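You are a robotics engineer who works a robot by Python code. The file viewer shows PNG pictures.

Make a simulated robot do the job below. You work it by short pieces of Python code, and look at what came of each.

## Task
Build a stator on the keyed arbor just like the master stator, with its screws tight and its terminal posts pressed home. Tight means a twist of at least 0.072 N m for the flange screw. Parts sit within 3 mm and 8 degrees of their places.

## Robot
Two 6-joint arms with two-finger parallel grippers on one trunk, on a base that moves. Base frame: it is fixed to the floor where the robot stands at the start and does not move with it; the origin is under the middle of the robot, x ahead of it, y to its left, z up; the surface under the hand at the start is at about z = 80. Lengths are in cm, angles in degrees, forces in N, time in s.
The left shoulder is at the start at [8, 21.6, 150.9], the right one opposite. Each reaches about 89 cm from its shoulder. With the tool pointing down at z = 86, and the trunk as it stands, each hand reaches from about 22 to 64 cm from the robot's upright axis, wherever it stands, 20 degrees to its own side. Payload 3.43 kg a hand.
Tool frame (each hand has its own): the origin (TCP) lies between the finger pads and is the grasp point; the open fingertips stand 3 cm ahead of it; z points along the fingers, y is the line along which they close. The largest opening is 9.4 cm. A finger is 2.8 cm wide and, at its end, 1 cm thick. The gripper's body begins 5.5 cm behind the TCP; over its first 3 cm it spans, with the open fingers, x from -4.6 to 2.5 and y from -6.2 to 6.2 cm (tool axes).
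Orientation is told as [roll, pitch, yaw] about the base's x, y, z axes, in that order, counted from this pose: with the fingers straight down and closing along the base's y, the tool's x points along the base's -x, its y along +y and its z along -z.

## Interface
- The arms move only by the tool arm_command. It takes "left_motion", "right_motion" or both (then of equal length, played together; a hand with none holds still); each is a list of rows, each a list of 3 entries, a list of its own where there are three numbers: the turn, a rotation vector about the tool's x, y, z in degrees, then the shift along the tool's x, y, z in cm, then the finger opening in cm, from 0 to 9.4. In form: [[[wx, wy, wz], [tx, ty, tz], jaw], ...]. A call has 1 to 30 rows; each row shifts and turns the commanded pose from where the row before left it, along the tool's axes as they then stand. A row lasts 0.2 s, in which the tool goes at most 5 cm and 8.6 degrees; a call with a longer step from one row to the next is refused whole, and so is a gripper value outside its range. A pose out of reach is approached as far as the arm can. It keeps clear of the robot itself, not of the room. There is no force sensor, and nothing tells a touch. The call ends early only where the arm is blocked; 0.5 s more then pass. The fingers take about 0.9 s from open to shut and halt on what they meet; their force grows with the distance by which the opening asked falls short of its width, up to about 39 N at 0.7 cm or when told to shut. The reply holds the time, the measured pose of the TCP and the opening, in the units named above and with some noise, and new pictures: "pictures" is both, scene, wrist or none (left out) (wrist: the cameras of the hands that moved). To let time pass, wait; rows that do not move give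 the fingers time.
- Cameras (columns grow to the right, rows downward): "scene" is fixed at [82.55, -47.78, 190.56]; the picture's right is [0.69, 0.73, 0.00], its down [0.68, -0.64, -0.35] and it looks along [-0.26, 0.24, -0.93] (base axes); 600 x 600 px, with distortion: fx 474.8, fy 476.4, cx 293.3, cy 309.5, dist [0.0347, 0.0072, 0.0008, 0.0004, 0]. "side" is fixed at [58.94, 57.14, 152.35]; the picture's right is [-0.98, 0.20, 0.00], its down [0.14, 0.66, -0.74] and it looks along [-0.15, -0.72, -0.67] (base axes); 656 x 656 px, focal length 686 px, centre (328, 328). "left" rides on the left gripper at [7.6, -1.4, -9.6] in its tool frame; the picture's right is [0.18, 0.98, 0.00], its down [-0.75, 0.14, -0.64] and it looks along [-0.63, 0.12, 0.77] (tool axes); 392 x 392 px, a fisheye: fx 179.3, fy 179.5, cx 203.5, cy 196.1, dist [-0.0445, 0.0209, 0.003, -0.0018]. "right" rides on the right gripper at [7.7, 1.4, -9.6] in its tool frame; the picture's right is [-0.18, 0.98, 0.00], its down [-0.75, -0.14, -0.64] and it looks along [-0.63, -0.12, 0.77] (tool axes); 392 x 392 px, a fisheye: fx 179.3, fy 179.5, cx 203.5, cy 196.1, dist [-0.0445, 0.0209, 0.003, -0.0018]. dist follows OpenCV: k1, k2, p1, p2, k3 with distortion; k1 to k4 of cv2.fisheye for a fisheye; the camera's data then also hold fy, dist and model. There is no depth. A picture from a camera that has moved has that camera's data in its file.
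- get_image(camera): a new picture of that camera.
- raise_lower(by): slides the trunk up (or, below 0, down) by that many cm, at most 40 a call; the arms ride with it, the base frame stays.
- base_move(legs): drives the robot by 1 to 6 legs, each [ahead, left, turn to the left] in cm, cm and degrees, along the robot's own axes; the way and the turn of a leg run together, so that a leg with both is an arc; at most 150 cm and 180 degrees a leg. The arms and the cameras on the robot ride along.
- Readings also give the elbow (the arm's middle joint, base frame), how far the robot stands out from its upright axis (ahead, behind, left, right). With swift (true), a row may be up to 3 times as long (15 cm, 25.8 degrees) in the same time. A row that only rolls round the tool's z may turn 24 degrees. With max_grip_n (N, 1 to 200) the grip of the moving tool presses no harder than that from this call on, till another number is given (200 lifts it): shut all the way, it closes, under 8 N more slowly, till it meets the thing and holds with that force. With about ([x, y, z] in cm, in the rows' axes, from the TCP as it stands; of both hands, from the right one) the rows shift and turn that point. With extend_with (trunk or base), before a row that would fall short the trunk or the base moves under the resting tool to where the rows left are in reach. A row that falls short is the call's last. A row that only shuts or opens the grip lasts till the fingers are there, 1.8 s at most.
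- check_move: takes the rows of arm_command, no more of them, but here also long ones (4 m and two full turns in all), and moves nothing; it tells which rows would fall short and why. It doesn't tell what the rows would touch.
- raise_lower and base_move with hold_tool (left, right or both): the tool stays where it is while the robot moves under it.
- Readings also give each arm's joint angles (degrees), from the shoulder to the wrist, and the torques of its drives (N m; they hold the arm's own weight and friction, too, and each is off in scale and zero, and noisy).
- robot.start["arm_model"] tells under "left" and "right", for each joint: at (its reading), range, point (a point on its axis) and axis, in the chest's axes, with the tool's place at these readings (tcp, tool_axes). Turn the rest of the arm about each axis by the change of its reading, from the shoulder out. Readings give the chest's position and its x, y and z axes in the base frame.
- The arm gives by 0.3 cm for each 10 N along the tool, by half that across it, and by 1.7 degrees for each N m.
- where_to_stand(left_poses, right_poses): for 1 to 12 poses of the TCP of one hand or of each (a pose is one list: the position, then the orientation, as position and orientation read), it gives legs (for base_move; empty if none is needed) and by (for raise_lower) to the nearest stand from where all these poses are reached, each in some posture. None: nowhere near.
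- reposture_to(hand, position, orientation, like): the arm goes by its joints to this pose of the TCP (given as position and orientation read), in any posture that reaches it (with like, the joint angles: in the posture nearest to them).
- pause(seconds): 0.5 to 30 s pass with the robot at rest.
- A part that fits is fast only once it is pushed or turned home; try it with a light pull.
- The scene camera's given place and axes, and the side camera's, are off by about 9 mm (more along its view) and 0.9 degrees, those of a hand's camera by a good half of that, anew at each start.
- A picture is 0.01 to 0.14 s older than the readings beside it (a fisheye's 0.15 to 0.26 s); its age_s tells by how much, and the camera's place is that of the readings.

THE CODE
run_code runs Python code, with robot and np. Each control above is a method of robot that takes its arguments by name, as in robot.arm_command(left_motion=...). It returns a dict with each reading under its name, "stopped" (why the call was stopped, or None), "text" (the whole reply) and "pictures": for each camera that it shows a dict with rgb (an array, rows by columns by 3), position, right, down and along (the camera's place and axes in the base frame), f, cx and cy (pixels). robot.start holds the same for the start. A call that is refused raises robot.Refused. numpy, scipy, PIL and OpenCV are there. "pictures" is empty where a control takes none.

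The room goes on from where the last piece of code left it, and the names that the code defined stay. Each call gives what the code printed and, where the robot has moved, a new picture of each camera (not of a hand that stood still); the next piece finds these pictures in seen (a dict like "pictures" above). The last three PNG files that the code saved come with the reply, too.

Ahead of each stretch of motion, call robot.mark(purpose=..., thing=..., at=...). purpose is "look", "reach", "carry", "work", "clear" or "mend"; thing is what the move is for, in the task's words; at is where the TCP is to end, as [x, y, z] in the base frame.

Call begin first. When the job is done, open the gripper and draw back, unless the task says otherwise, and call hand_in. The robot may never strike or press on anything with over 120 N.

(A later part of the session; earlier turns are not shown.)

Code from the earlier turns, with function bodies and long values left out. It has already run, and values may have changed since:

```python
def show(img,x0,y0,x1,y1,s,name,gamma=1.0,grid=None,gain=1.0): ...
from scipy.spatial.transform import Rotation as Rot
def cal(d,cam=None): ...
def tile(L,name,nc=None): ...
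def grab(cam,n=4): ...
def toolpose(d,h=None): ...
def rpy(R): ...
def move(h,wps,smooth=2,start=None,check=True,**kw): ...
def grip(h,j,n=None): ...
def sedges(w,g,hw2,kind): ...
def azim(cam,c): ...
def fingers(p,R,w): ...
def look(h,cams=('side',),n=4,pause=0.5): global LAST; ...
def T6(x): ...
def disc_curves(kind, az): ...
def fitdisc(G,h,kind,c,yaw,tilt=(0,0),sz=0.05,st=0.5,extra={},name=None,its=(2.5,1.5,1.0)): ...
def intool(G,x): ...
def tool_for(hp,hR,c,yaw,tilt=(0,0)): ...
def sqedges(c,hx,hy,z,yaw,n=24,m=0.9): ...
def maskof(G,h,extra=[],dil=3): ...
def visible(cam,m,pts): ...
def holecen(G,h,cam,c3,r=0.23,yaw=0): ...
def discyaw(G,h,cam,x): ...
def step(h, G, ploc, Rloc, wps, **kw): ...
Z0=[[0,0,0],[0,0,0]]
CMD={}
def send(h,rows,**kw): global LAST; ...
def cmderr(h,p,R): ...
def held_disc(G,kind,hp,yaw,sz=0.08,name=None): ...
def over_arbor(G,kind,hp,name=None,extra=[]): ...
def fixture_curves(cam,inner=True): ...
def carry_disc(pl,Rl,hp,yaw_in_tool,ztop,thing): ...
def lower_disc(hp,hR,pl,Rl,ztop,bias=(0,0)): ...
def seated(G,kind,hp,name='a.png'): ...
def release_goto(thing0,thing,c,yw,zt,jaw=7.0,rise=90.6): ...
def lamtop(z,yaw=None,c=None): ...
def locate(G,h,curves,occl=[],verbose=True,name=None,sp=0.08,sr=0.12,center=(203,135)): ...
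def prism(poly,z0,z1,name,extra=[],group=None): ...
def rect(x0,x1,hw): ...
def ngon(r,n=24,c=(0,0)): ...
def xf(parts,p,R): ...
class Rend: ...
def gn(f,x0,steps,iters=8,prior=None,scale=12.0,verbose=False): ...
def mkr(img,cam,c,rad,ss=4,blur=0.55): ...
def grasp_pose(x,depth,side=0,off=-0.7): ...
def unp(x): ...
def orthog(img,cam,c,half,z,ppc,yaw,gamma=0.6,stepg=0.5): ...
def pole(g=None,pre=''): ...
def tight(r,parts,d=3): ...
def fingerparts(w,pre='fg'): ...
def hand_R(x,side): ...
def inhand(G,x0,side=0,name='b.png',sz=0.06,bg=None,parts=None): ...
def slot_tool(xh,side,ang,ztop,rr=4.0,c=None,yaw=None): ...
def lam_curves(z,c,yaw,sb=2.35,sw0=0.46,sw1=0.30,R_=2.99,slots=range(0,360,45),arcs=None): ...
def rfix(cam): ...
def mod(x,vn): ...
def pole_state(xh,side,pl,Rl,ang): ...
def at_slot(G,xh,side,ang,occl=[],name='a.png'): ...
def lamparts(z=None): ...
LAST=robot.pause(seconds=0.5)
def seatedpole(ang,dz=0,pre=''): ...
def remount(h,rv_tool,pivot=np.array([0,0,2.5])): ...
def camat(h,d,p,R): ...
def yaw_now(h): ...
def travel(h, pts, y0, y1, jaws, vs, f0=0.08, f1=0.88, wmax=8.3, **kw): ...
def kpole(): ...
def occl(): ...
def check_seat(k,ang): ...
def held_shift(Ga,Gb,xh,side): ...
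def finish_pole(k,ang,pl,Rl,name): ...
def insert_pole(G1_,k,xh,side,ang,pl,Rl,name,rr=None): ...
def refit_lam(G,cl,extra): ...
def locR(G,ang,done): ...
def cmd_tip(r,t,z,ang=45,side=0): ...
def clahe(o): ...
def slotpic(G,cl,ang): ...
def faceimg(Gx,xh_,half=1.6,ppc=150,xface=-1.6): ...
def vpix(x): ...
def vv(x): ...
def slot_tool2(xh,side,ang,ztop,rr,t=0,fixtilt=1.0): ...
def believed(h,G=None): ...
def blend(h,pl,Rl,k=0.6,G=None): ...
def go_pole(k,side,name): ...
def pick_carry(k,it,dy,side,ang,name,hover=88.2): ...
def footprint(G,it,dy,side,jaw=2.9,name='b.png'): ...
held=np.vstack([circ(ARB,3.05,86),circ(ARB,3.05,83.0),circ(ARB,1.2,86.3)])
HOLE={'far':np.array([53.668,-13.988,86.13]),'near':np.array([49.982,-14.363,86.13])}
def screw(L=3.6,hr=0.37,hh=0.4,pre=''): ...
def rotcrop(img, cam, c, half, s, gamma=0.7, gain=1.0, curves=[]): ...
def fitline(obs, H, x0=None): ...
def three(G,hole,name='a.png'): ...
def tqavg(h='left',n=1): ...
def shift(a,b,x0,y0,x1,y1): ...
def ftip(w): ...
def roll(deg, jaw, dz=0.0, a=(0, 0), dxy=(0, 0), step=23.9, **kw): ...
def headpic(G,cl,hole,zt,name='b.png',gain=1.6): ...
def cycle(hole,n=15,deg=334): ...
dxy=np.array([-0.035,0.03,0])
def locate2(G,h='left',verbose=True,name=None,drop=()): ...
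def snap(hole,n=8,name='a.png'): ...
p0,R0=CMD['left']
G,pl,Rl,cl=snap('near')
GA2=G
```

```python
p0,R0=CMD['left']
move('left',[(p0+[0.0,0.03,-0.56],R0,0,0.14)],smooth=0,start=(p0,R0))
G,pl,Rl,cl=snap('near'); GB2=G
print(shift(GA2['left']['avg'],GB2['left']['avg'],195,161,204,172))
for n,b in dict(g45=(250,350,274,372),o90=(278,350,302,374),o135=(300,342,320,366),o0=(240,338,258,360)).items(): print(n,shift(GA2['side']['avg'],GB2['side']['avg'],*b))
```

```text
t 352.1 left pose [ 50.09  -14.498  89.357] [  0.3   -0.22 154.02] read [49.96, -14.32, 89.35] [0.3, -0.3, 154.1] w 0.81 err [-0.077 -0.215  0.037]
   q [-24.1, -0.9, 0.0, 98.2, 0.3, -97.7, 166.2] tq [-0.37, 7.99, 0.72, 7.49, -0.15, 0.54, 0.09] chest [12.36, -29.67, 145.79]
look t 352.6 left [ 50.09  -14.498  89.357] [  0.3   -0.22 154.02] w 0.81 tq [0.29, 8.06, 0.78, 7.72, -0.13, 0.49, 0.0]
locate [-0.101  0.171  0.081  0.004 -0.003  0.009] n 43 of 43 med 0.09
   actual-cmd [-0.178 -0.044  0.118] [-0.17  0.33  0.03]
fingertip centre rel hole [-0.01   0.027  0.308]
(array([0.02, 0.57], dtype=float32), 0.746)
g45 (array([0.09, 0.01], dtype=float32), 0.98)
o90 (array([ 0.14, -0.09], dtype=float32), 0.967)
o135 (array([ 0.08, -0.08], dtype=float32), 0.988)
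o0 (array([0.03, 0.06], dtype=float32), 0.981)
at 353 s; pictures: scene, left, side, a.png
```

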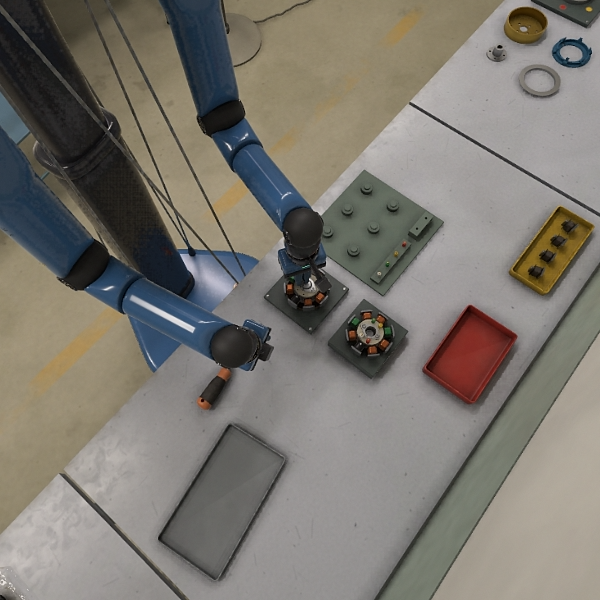

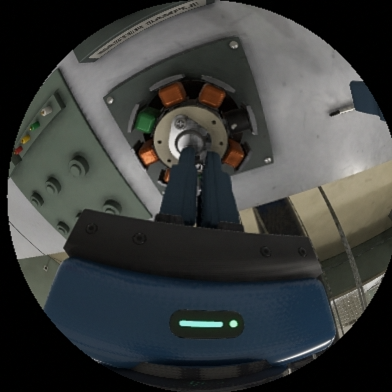

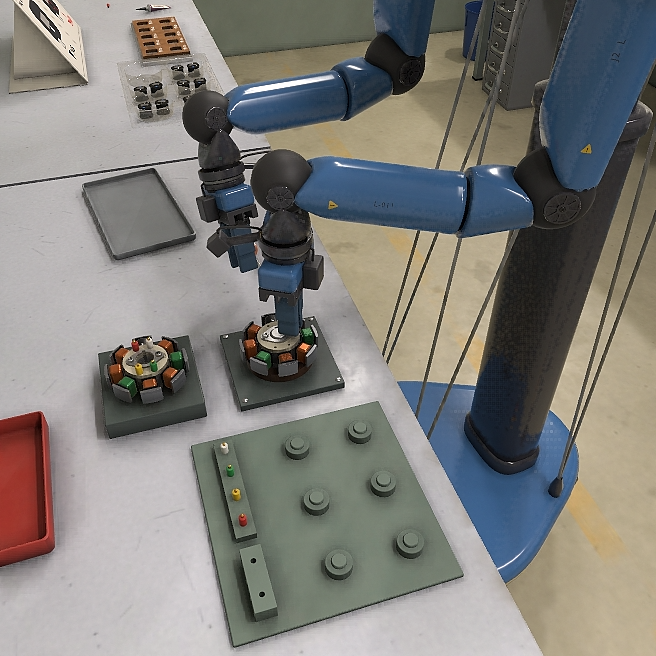

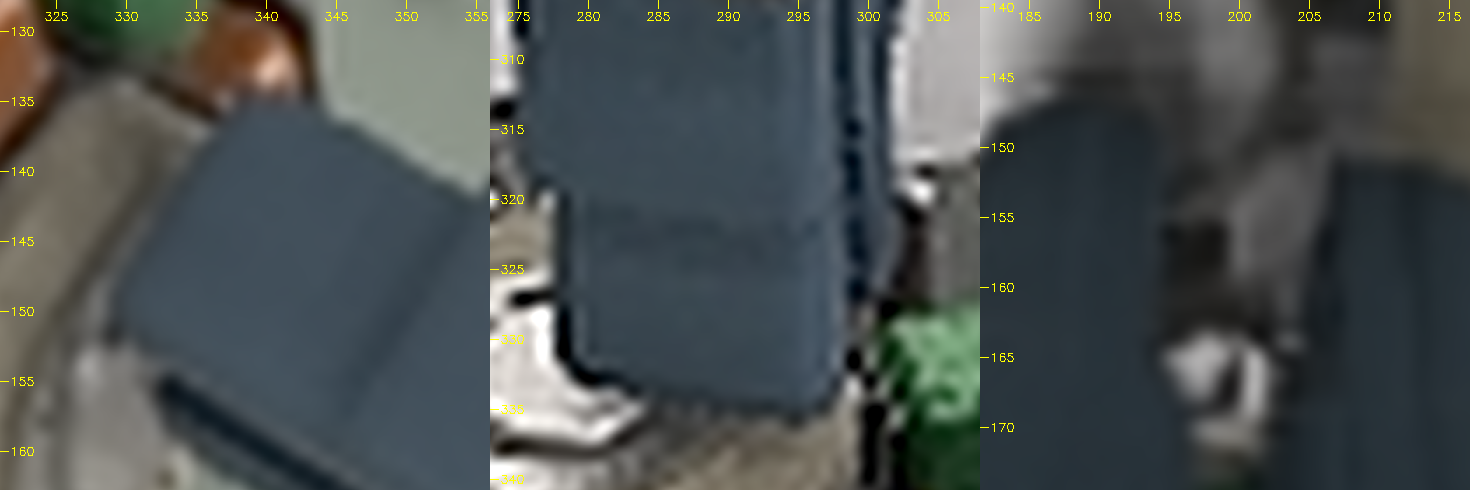

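```python
robot.mark(purpose='work',thing='flange screw',at=[*HOLE['near'][:2],89.25])
print(CMD['left'][0],yaw_now('left'))
roll(333,0,dz=-0.03,a=(-0.03,0),max_grip_n=15)
G,pl,Rl,cl=snap('near'); GT=[G]; GO=[]
```

```text
[ 50.167 -14.283  89.32 ] 154.0000000000005
t 355.8 left pose [ 50.113 -14.422  89.336] [  -0.09   -0.36 -179.09] read [49.93, -14.34, 89.38] [-0.1, -0.3, -179.1] w 0.81 
   q [-24.3, -0.8, 0.0, 98.0, -0.1, -97.6, -166.8] tq [-0.44, 8.47, 0.7, 8.51, 0.1, 0.73, 0.0] chest [12.34, -29.64, 145.78]
look t 356.3 left [ 50.116 -14.421  89.335] [  -0.08   -0.35 -179.03] w 0.81 tq [-0.19, 8.81, 0.94, 8.24, 0.17, 0.68, 0.1]
locate [-0.077  0.099  0.035  0.008 -0.015  0.003] n 49 of 49 med 0.1
   actual-cmd [-0.131 -0.053  0.02 ] [ 0.08  0.34 -0.03]
fingertip centre rel hole [0.039 0.045 0.24 ]
at 356 s; pictures: scene, left, side, a.png
```

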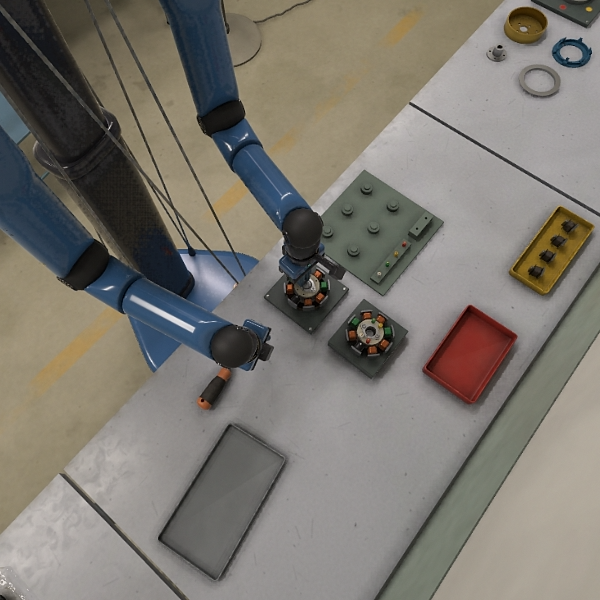

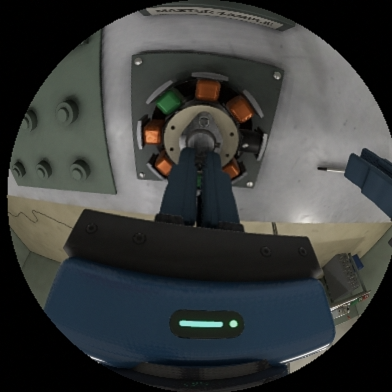

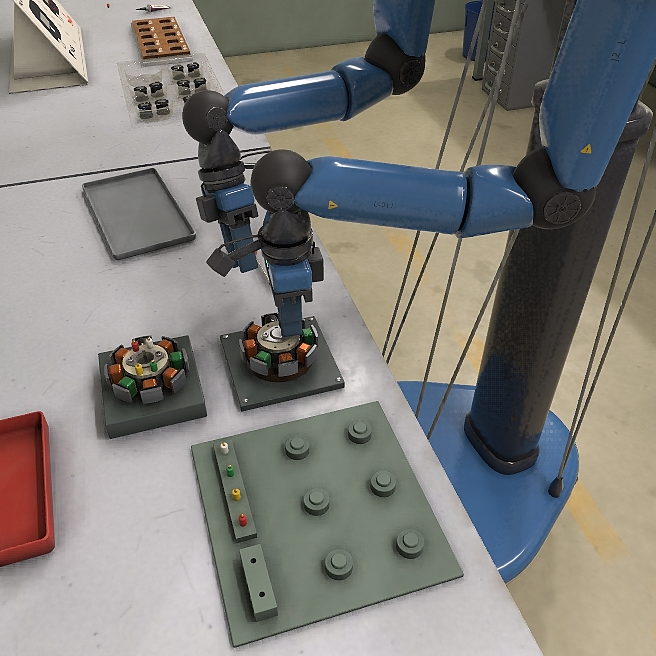

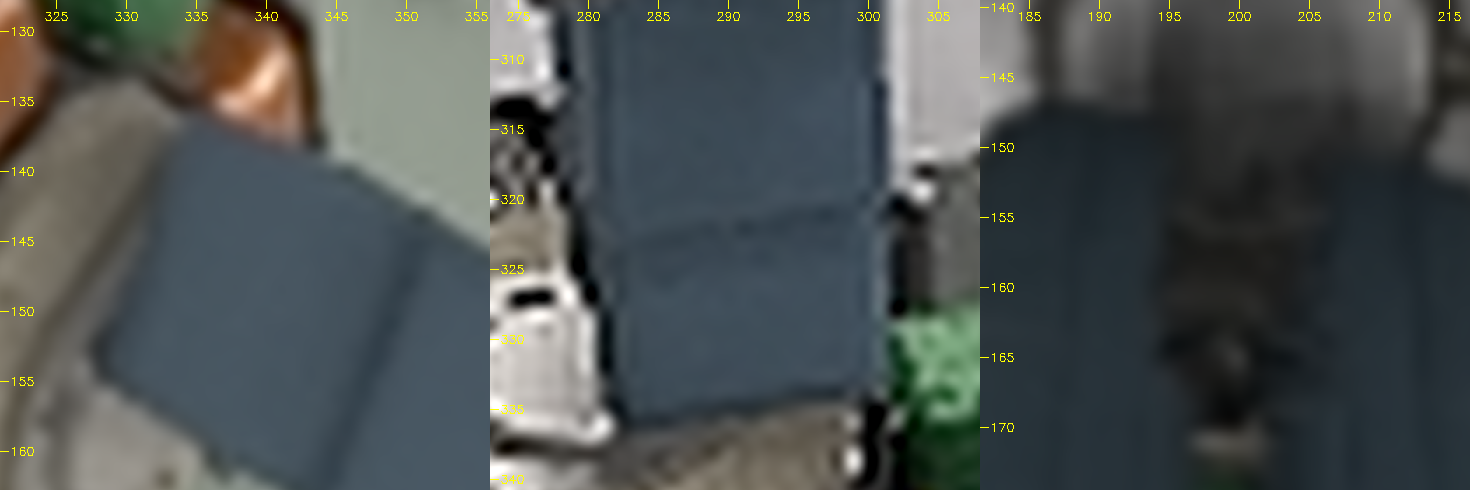

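```python
def stroke(hole,n=15,dz=0,dxy=(0,0),back=333,fwd=333):
    send('left',[Z0+[1.5]]); roll(-back,1.5,dz=dz,a=(-0.03,0),dxy=dxy); t0=np.array(LAST['left_joint torques'])
    GO.append({'left':grab('left',6)})
    grip('left',0.0,n); w0=LAST['left_width']; roll(fwd,0,a=(-0.03,0)); t1=np.array(LAST['left_joint torques'])
    print('== width',w0,LAST['left_width'],'dtq',(t1-t0).round(2)); return w0,LAST['left_width']
for i in range(3):
    w0,w1=stroke('near',15,dz=0.08 if i==0 else 0,dxy=(-0.06,0.02) if i==0 else (0,0))
    if w1<0.6 or abs(w1-w0)>0.03: break
G,pl,Rl,cl=snap('near')
tile([show(g['left']['avg'],185,150,212,177,16,None,0.8,gain=1.2,grid=5) for g in GO],'b.png',3)
```

```text
t 360.2 left pose [ 50.014 -14.366  89.267] [  0.38  -0.13 154.1 ] read [49.84, -14.29, 89.27] [0.4, -0.2, 154.2] w 1.5 
   q [-24.0, -1.0, 0.0, 98.1, 0.3, -97.3, 166.3] tq [-0.17, 7.83, 0.75, 7.34, -0.27, -0.01, 0.03] chest [12.4, -29.68, 145.78]
t 360.9 left pose [ 50.006 -14.377  89.266] [  0.35  -0.13 154.14] read [49.83, -14.3, 89.28] [0.4, -0.2, 154.2] w 0.83 
   q [-24.1, -1.0, 0.0, 98.0, 0.3, -97.3, 166.3] tq [0.34, 8.11, 0.65, 7.45, -0.08, 0.06, 0.0] chest [12.37, -29.67, 145.78]
t 364.2 left pose [ 50.097 -14.281  89.202] [  -0.12    0.04 -179.2 ] read [49.84, -14.27, 89.29] [-0.1, -0.1, -179.1] w 0.76 
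   q [-24.3, -1.1, 0.0, 98.2, -0.1, -97.2, -166.9] tq [-1.04, 6.56, 0.65, 7.39, 0.42, -0.06, -0.02] chest [12.42, -29.62, 145.78]
== width 0.83 0.76 dtq [-0.87 -1.27 -0.1   0.05  0.69 -0.05 -0.05]
look t 364.7 left [ 50.092 -14.284  89.208] [  -0.11    0.07 -179.19] w 0.76 tq [-0.82, 6.9, 0.78, 7.25, 0.51, -0.13, 0.05]
locate [-0.112 -0.016  0.068  0.002 -0.006  0.01 ] n 50 of 50 med 0.11
   actual-cmd [-0.13  -0.05   0.007] [ 0.11 -0.07 -0.18]
fingertip centre rel hole [0.001 0.069 0.147]
at 365 s; pictures: scene, side, a.png, b.png
```

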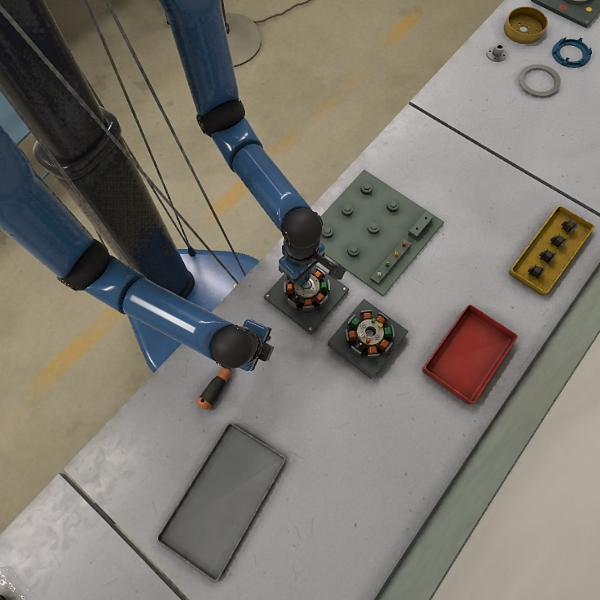

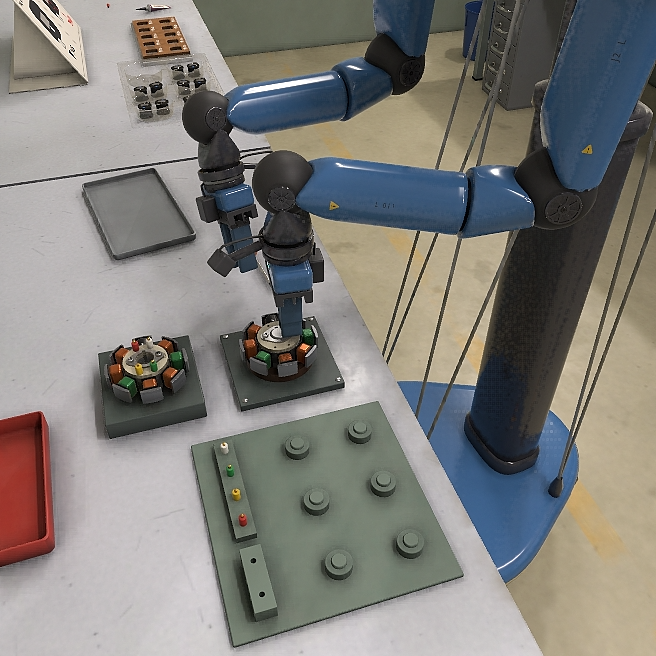

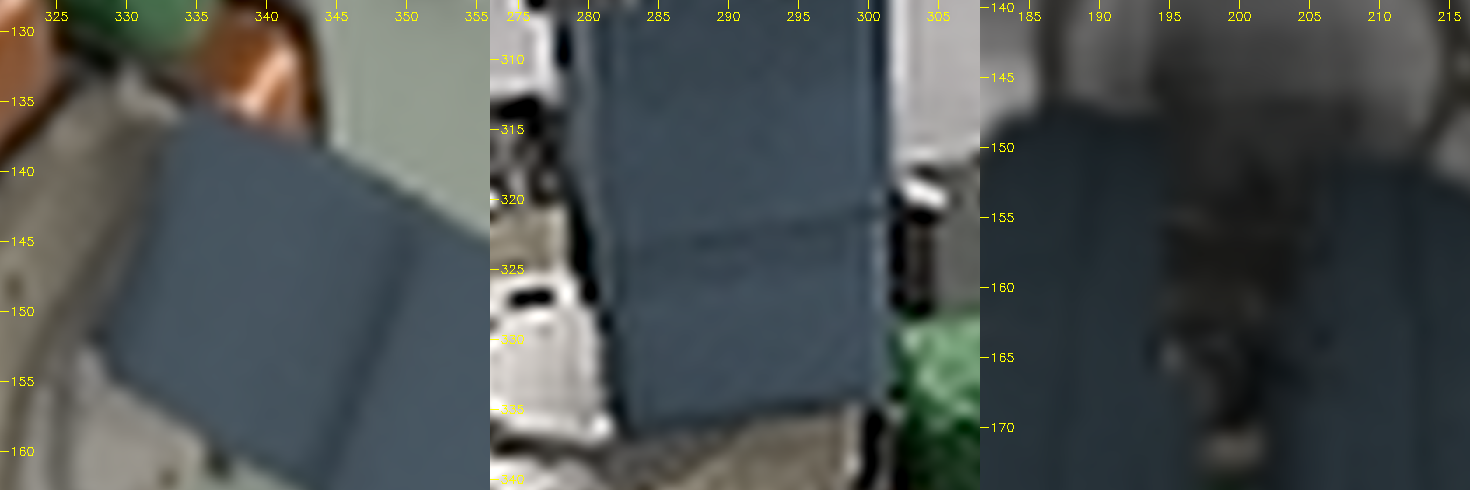

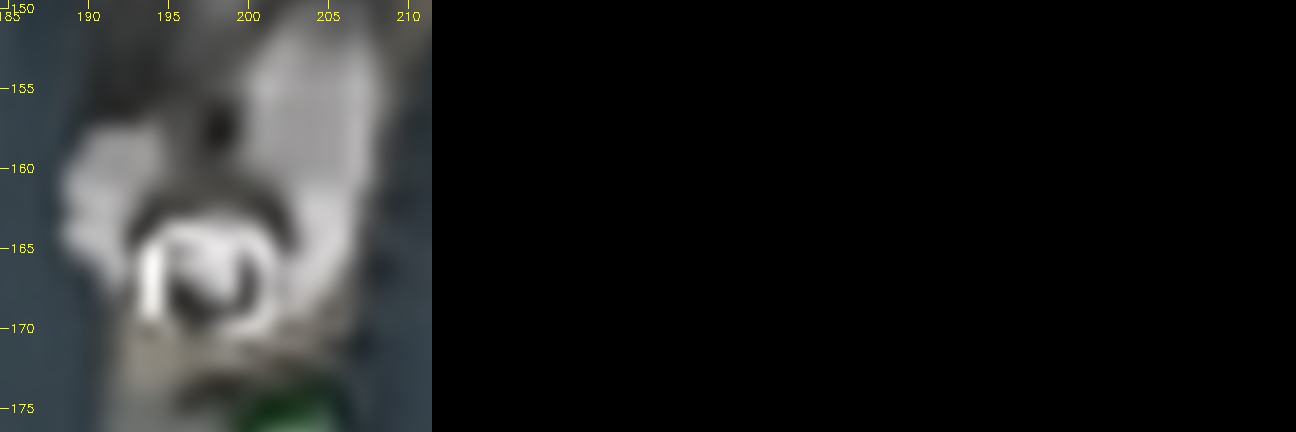

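```python
for i in range(2):
    w0,w1=stroke('near',15,dz=-0.04 if i==0 else 0,dxy=(0.02,0) if i==0 else (0,0))
    if w1<0.6: break
G,pl,Rl,cl=snap('near',name=None)
tile([show(g['left']['avg'],185,150,212,177,16,None,0.8,gain=1.2,grid=5) for g in GO],'b.png',3)
```

```text
t 368.5 left pose [ 49.971 -14.298  89.13 ] [  0.23   0.12 154.45] read [49.89, -14.33, 89.14] [0.2, 0.0, 154.4] w 1.54 
   q [-24.2, -1.2, 0.0, 98.3, 0.2, -97.1, 166.6] tq [-0.4, 7.91, 0.7, 7.17, -0.24, 0.14, 0.05] chest [12.38, -29.67, 145.78]
t 369.4 left pose [ 50.096 -14.431  89.091] [  0.08   0.08 153.9 ] read [49.9, -14.31, 89.16] [0.1, -0.1, 154.1] w 0.73 
   q [-24.2, -1.2, 0.0, 98.3, 0.1, -97.1, 166.2] tq [0.28, 7.85, 0.8, 7.68, 0.0, 0.09, -0.01] chest [12.38, -29.66, 145.79]
t 372.6 left pose [ 50.077 -14.369  89.136] [  -0.16    0.08 -179.08] read [49.89, -14.4, 89.18] [-0.2, 0.0, -179.2] w 0.72 
   q [-24.3, -1.2, 0.0, 98.2, -0.2, -97.1, -166.8] tq [-0.47, 6.65, 0.85, 7.6, 0.44, -0.09, 0.02] chest [12.41, -29.63, 145.78]
== width 0.73 0.72 dtq [-0.07 -1.26  0.15  0.43  0.68 -0.23 -0.03]
t 376.4 left pose [ 49.952 -14.3    89.127] [  0.4    0.1  153.98] read [49.98, -14.26, 89.23] [0.4, -0.1, 154.2] w 1.56 
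   q [-24.0, -1.2, 0.0, 98.3, 0.4, -97.1, 166.1] tq [0.0, 6.94, 0.75, 7.81, -0.21, 0.06, 0.0] chest [12.41, -29.67, 145.78]
t 377.4 left pose [ 49.947 -14.282  89.125] [  0.35   0.11 153.97] read [49.89, -14.4, 89.18] [0.3, 0.0, 154.1] w 0.82 
   q [-24.0, -1.2, 0.0, 98.3, 0.3, -97.1, 166.1] tq [0.05, 7.98, 0.68, 7.66, -0.05, 0.15, 0.02] chest [12.39, -29.66, 145.78]
t 380.7 left pose [ 49.999 -14.308  89.202] [  -0.08   -0.1  -179.35] read [49.94, -14.4, 89.18] [-0.1, -0.3, -179.3] w 0.8 
   q [-24.1, -1.1, 0.0, 98.1, 0.0, -97.2, -167.1] tq [-0.05, 7.03, 0.8, 7.64, -0.19, 0.11, 0.04] chest [12.39, -29.67, 145.78]
== width 0.82 0.8 dtq [-0.05  0.09  0.05 -0.17  0.02  0.05  0.04]
look t 381.2 left [ 49.979 -14.29   89.3  ] [  -0.12   -0.25 -179.21] w 0.8 tq [0.18, 7.79, 0.78, 7.44, -0.2, 0.05, 0.08]
locate [ 0.043  0.018 -0.048  0.004 -0.016  0.026] n 48 of 48 med 0.12
   actual-cmd [-0.109 -0.023 -0.057] [ 0.12  0.23 -0.18]
fingertip centre rel hole [0.027 0.097 0.123]
at 381 s; pictures: scene, side, b.png
```

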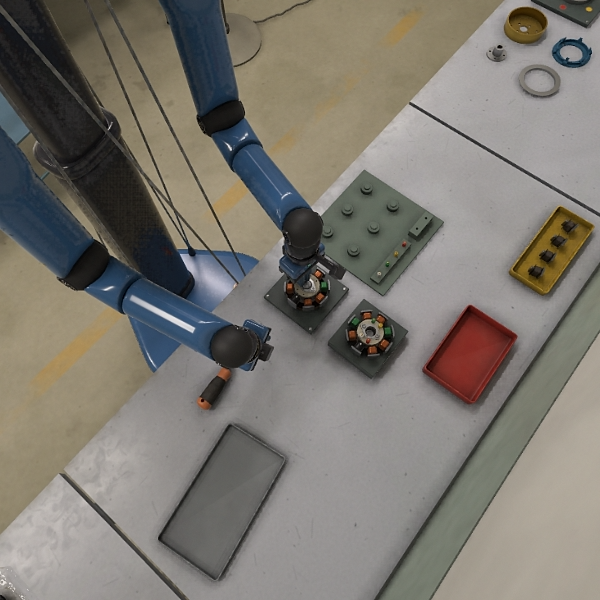

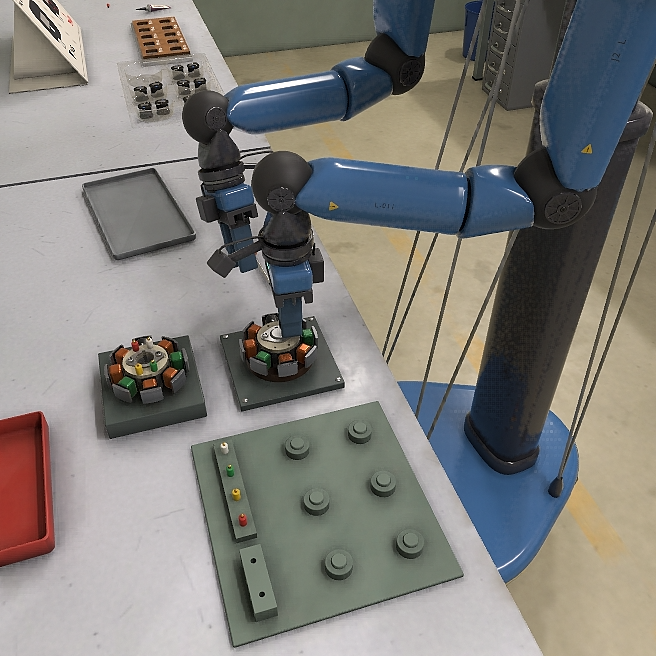

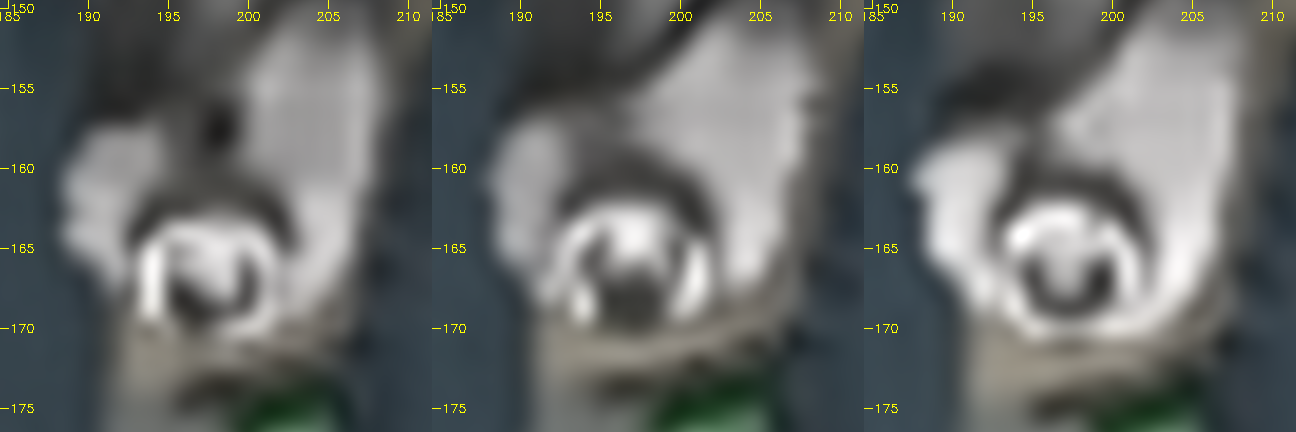

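```python
send('left',[Z0+[1.5]]); roll(-333,1.5,dz=-0.02,a=(-0.03,0))
G,pl,Rl,cl=snap('near',n=10,name=None); GO.append(G)
grip('left',0.0,15); LOGT=[]
def rec(): LOGT.append([round(yaw_now('left')),LAST['left_width']]+LAST['left_joint torques'])
rec()
import io,contextlib
def quiet(f,*a,**k):
    with contextlib.redirect_stdout(io.StringIO()): return f(*a,**k)
for i in range(6):
    quiet(roll,15,0,a=(-0.12,0)); rec()
    if LAST['left_width']<0.6: break
for l in LOGT: print(l)
tile([show(g['left']['avg'],185,150,212,177,14,None,0.8,gain=1.2,grid=5) for g in GO],'b.png',4)
```

```text
t 385.1 left pose [ 49.993 -14.267  89.184] [  0.07   0.36 154.03] read [49.85, -14.44, 89.17] [0.2, 0.1, 154.0] w 1.48 
   q [-24.1, -1.4, 0.0, 98.5, 0.2, -96.9, 166.2] tq [0.39, 7.76, 0.8, 7.27, -0.21, 0.09, -0.01] chest [12.4, -29.67, 145.78]
look t 385.6 left [ 49.853 -14.468  89.218] [  0.14   0.27 153.78] w 1.48 tq [0.1, 7.73, 0.78, 7.65, -0.18, 0.08, -0.01]
locate [ 0.034  0.2    0.029  0.007 -0.007  0.009] n 42 of 42 med 0.1
   actual-cmd [-0.239 -0.005 -0.083] [-0.24 -0.18 -0.21]
fingertip centre rel hole [-0.085  0.083  0.117]
t 386.8 left pose [ 49.87  -14.442  89.222] [  0.11   0.23 153.79] read [49.86, -14.41, 89.17] [0.1, 0.1, 153.9] w 0.77 
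   q [-24.1, -1.3, 0.0, 98.4, 0.1, -96.9, 166.0] tq [0.38, 8.12, 0.83, 7.43, -0.05, 0.11, 0.01] chest [12.39, -29.66, 145.78]
[154, 0.77, 0.38, 8.12, 0.83, 7.43, -0.05, 0.11, 0.01]
[139, 0.77, -0.05, 8.18, 0.86, 7.52, -0.08, 0.16, -0.01]
[124, 0.76, -0.87, 6.78, 0.89, 7.61, 0.35, 0.08, 0.01]
[109, 0.76, -1.27, 6.56, 0.82, 7.52, 0.39, 0.03, 0.0]
[94, 0.76, -1.12, 6.55, 0.89, 7.6, 0.48, -0.07, 0.03]
[79, 0.76, -1.06, 6.35, 0.84, 7.56, 0.34, -0.04, -0.05]
[64, 0.77, -0.39, 7.28, 0.83, 7.0, 0.46, -0.25, -0.03]
at 391 s; pictures: scene, left, side, b.png
```

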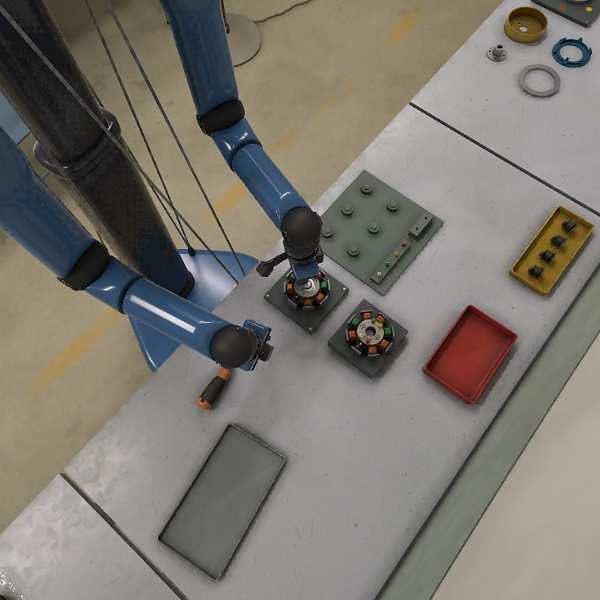

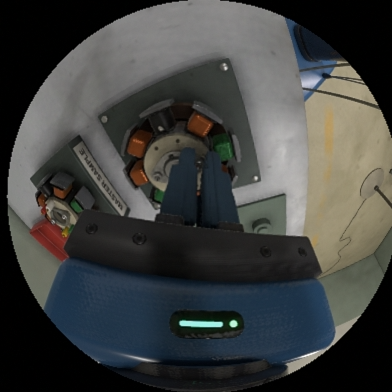

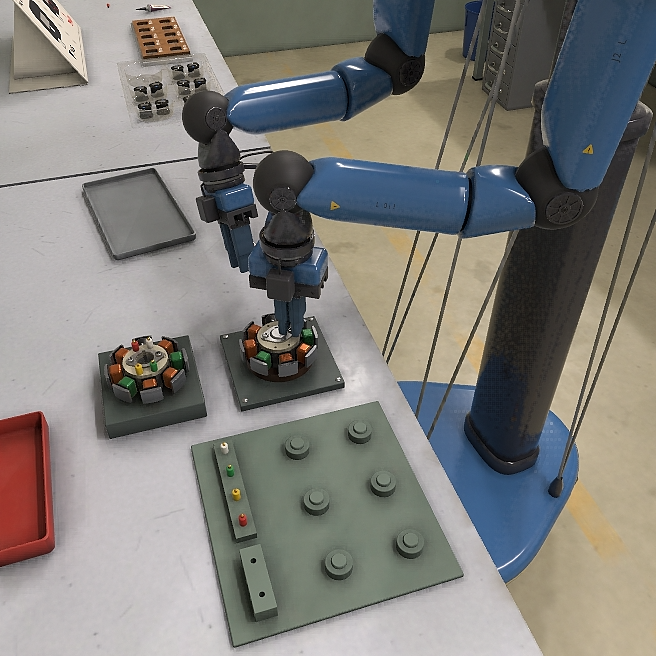

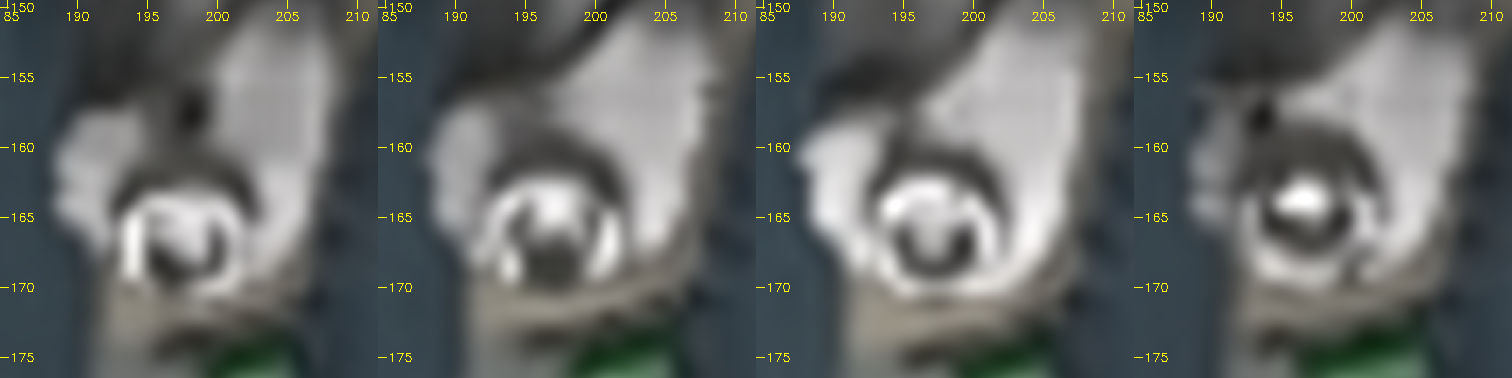

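```python
quiet(roll,243,0,a=(-0.03,0)); rec(); print(LOGT[-1])
if LAST['left_width']>0.6:
    send('left',[Z0+[1.5]]); quiet(roll,-333,1.5,a=(-0.05,0))
    G,pl,Rl,cl=snap('near',n=10,name=None); GO.append(G)
    quiet(grip,'left',0.0,15); LOGT=[]; rec()
    quiet(roll,70,0,a=(-0.03,0)); rec()
    for i in range(8):
        if abs(LAST['left_width']-LOGT[0][1])>0.03: break
        quiet(roll,22,0,a=(-0.03,0)); rec()
    for l in LOGT: print(l)
    tile([show(g['left']['avg'],185,150,212,177,14,None,0.8,gain=1.2,grid=5) for g in GO[-4:]],'b.png',4)
```

```text
[-179, 0.76, -0.63, 8.64, 0.74, 7.54, 0.35, 0.52, -0.06]
look t 397.5 left [ 49.81  -14.478  89.085] [  0.12  -0.24 154.01] w 1.56 tq [0.0, 8.09, 0.83, 7.68, 0.0, 0.23, -0.02]
locate [ 0.012  0.173  0.182  0.005 -0.007  0.007] n 40 of 40 med 0.09
   actual-cmd [-0.183  0.009 -0.063] [-0.    0.26  0.02]
fingertip centre rel hole [-0.174  0.058  0.137]
[154, 0.8, -0.87, 7.64, 0.86, 7.39, 0.44, -0.11, 0.05]
[84, 0.75, 0.04, 6.1, 0.66, 7.43, 0.44, -0.55, 0.04]
at 399 s; pictures: scene, left, side, b.png
```

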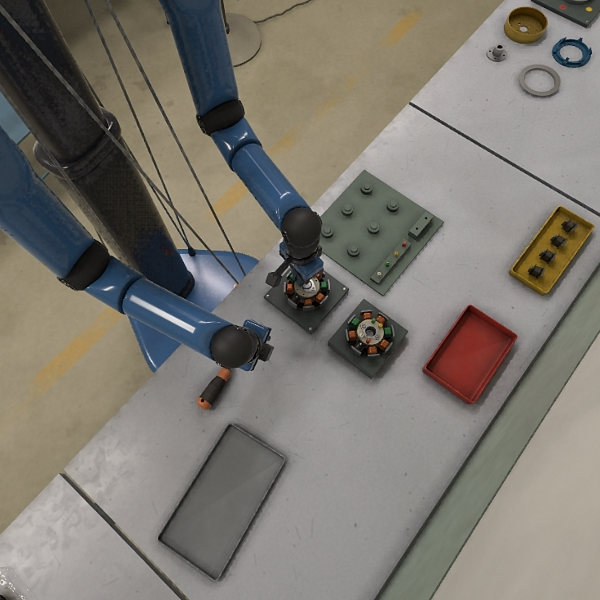

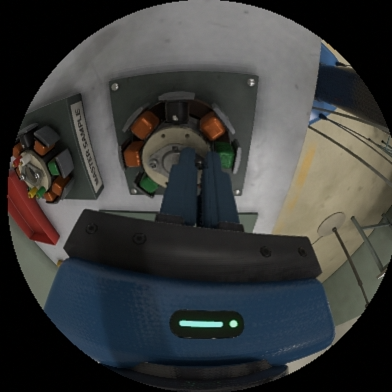

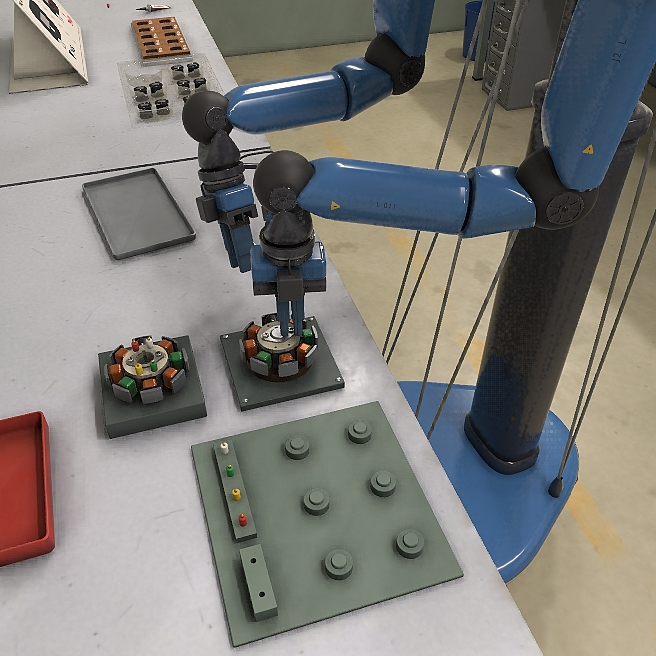

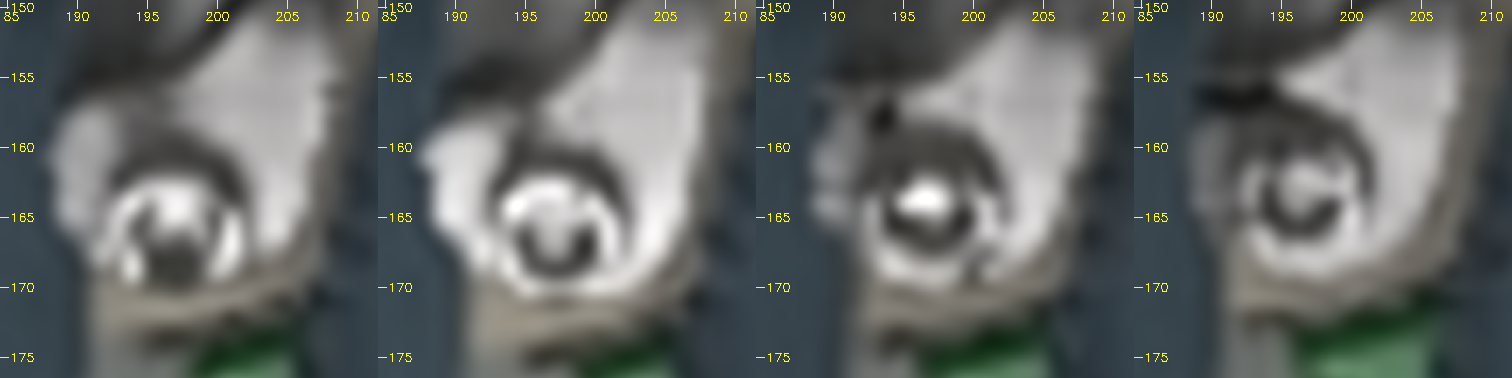

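```python
for i in range(6):
    quiet(roll,15,0,a=(-0.03,0),dxy=(0.06,-0.02) if i<2 else (0,0)); rec()
    if LAST['left_width']<0.6: break
for l in LOGT: print(l)
G,pl,Rl,cl=snap('near',n=8)
```

```text
[154, 0.8, -0.87, 7.64, 0.86, 7.39, 0.44, -0.11, 0.05]
[84, 0.75, 0.04, 6.1, 0.66, 7.43, 0.44, -0.55, 0.04]
[69, 0.79, 0.51, 8.8, 0.7, 8.24, -0.32, 0.15, 0.09]
[54, 0.76, -0.25, 9.32, 0.69, 7.98, 0.03, 0.47, 0.01]
[39, 0.76, -0.81, 9.79, 0.89, 8.63, 0.14, 0.59, -0.01]
[24, 0.75, -0.88, 9.1, 0.82, 7.85, 0.44, 0.48, 0.04]
[9, 0.76, 0.08, 8.43, 0.69, 8.72, 0.15, 0.45, 0.0]
[-6, 0.76, -0.98, 8.6, 0.84, 8.25, 0.38, -0.1, 0.0]
look t 404.1 left [ 49.838 -14.393  89.188] [ 0.01  0.17 -5.81] w 0.76 tq [-0.76, 7.83, 0.73, 8.42, 0.45, -0.1, 0.06]
locate [ 0.22   0.126  0.137  0.006 -0.01   0.016] n 44 of 44 med 0.07
   actual-cmd [-0.01   0.069 -0.005] [0.04 0.15 0.2 ]
fingertip centre rel hole [0.068 0.097 0.195]
at 404 s; pictures: scene, left, side, a.png
```

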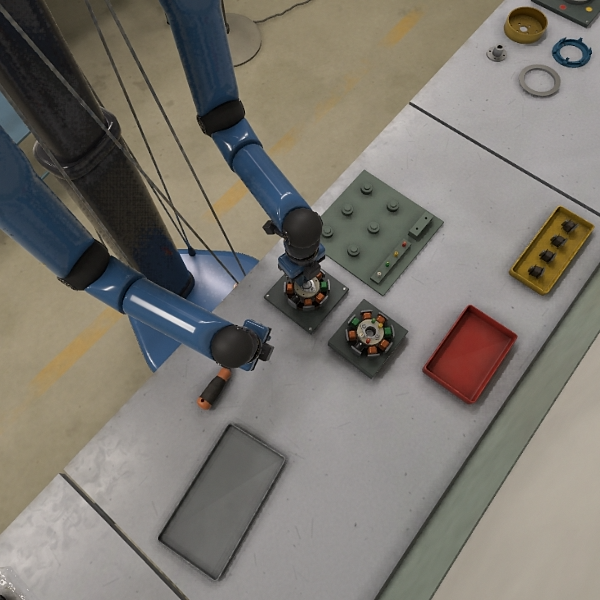

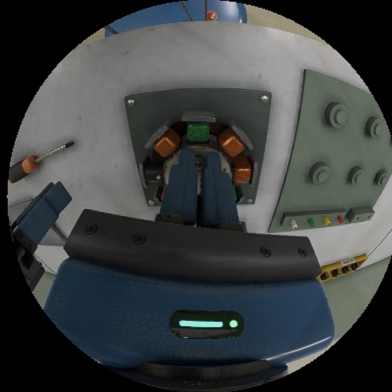

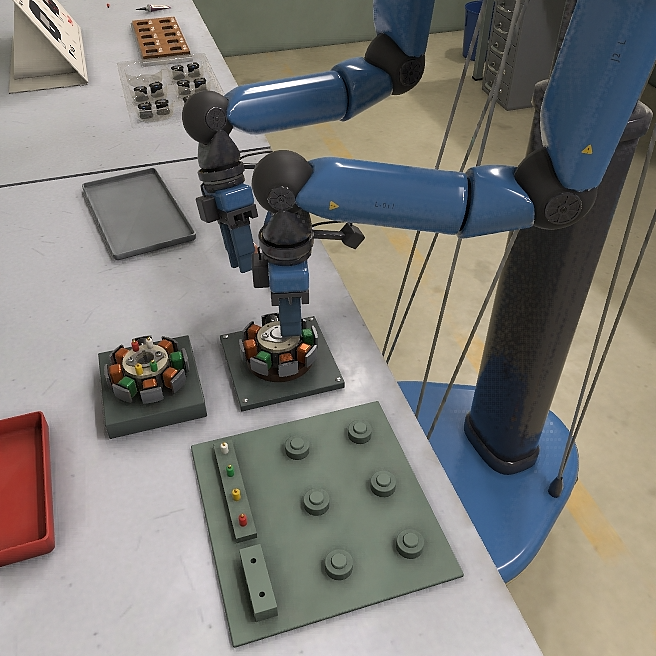

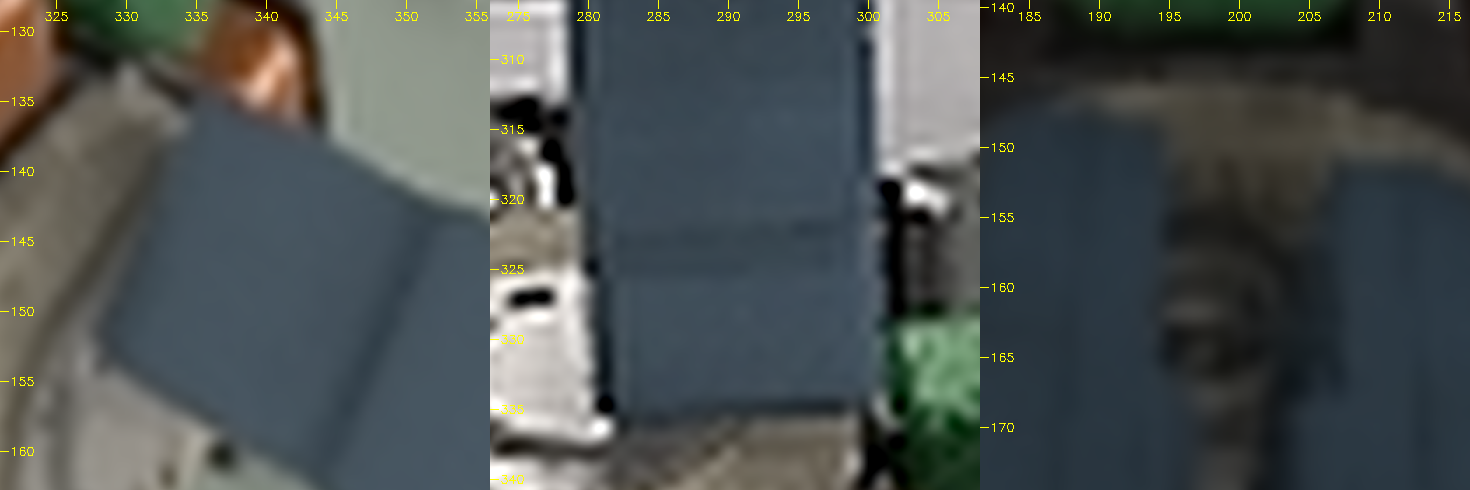

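```python
def force():
    # rough force on the hand from the two wrist drives, in tool x, y
    t=LAST['left_joint torques']; hd=np.radians(LAST['left_joint angles'][0]+12); er=np.array([np.cos(hd),np.sin(hd),0]); et=np.array([-er[1],er[0],0])
    F=-(t[5]-0.13)/0.23*er+(t[4]+0.10)/0.23*et; return (CMD['left'][1].T@F)[:2].round(1).tolist()
def rec(tag=''):
    t=LAST['left_joint torques']; print(tag,'yaw',round(yaw_now('left')),'w',LAST['left_width'],'F',force(),'sh,el',t[1],t[3],'tq7',t[6])
IM=[grab('left',16)['avg']]; rec('start')
send('left',[[[0,0,0],[0.2,0,0],0]]); rec('preload'); AX=np.array([-0.23,0])
for i in range(3):
    quiet(roll,15,0,a=AX); rec(); IM.append(grab('left',16)['avg'])
tile([show(g,188,154,210,174,17,None,1.0,gain=4,grid=5) for g in IM],'a.png',4)
```

```text
start yaw -6 w 0.76 F [-1.3, 2.3] sh,el 7.83 8.42 tq7 0.06
preload yaw -6 w 0.76 F [-1.7, 1.3] sh,el 6.68 7.69 tq7 0.02
 yaw -21 w 0.79 F [-0.5, 2.8] sh,el 6.62 7.73 tq7 0.04
 yaw -36 w 0.75 F [0.1, 0.6] sh,el 7.06 7.83 tq7 0.04
 yaw -51 w 0.75 F [1.0, 1.6] sh,el 6.89 7.81 tq7 -0.02
at 407 s; pictures: scene, left, side, a.png
```

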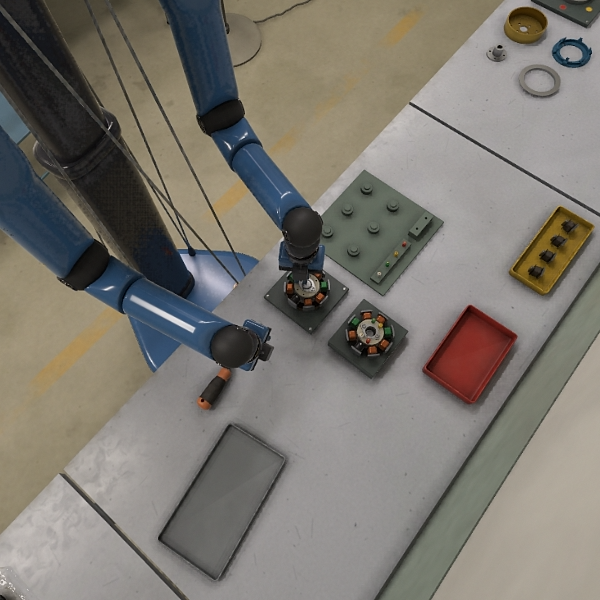

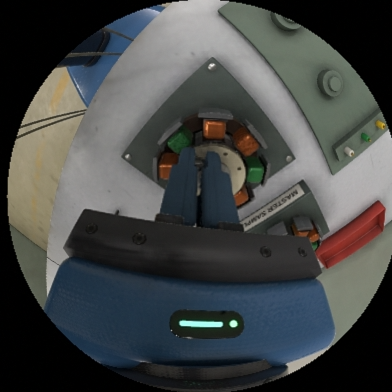

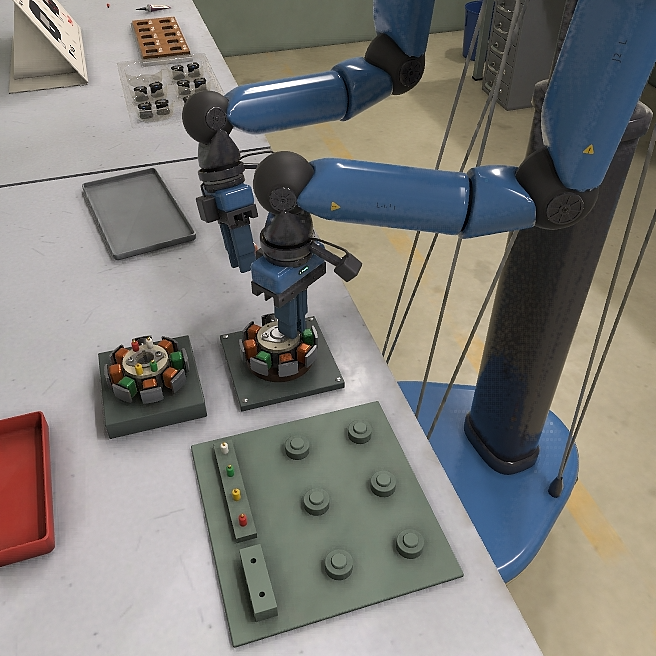

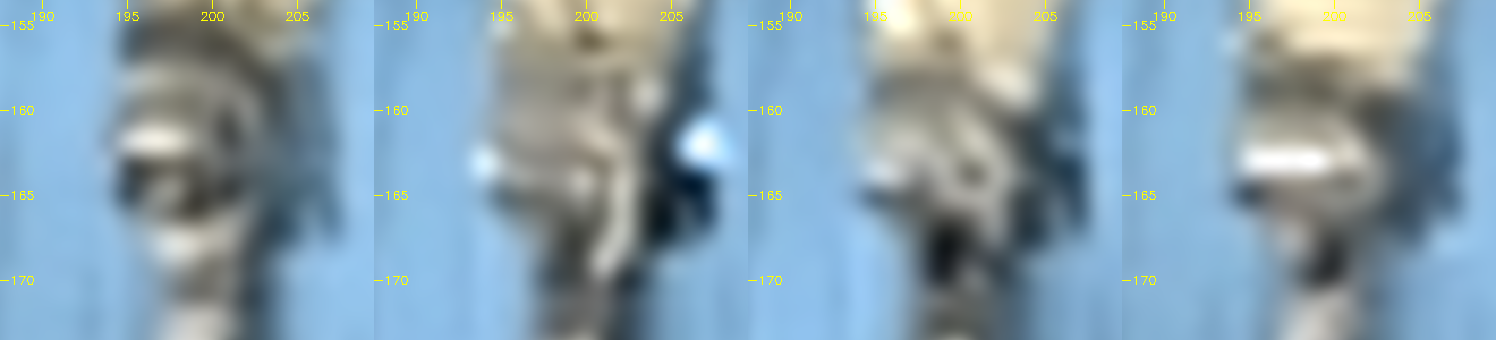

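```python
IM=[grab('left',12)['avg']]; rec('start'); PZ=[]
for i in range(3):
    send('left',[[[0,0,0],[-0.2,0,0],0]]); rec('push'); print('    ',LAST['left_joint torques'],LAST['chest position'])
    G=look('left',(),n=12,pause=0); IM.append(G['left']['avg']); pl,Rl,cl=locate2(G,verbose=False); print('     hand-cmd in tool',(Rl.T@(pl-CMD['left'][0])).round(2),'head (by hole) in tool',(Rl.T@(HOLE['near']-pl)).round(2))
    if abs(force()[0])>9: break
tile([show(g,188,152,210,174,17,None,1.0,gain=3,grid=5) for g in IM],'a.png',4)
```

```text
start yaw -51 w 0.75 F [1.0, 1.6] sh,el 6.89 7.81 tq7 -0.02
push yaw -51 w 0.75 F [1.2, 2.6] sh,el 7.58 7.29 tq7 0.03
     [-1.09, 7.58, 0.57, 7.29, 0.54, -0.02, 0.03] [12.61, -29.61, 145.67]
look t 407.5 left [ 50.05  -14.312  89.16 ] [ -0.14   0.28 -51.01] w 0.75 tq [-1.09, 7.58, 0.57, 7.29, 0.54, -0.02, 0.03]
     hand-cmd in tool [ 0.16 -0.01  0.09] head (by hole) in tool [-0.15 -0.09  3.11]
push yaw -51 w 0.75 F [1.7, 2.9] sh,el 7.73 7.06 tq7 0.07
     [-1.51, 7.73, 0.82, 7.06, 0.66, 0.03, 0.07] [12.62, -29.62, 145.66]
look t 408.2 left [ 50.038 -14.415  89.276] [ -0.04   0.33 -51.01] w 0.75 tq [-1.51, 7.73, 0.82, 7.06, 0.66, 0.03, 0.07]
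     hand-cmd in tool [ 0.09 -0.03  0.09] head (by hole) in tool [ 0.12 -0.07  3.12]
push yaw -51 w 0.75 F [1.6, 2.9] sh,el 7.6 6.82 tq7 0.05
     [-1.61, 7.6, 0.74, 6.82, 0.65, 0.0, 0.05] [12.62, -29.62, 145.66]
look t 408.9 left [ 50.106 -14.667  89.32 ] [ -0.04   0.37 -50.99] w 0.75 tq [-1.61, 7.6, 0.74, 6.82, 0.65, 0.0, 0.05]
     hand-cmd in tool [ 0.09 -0.03  0.08] head (by hole) in tool [ 0.31 -0.07  3.12]
at 409 s; pictures: scene, left, side, a.png
```

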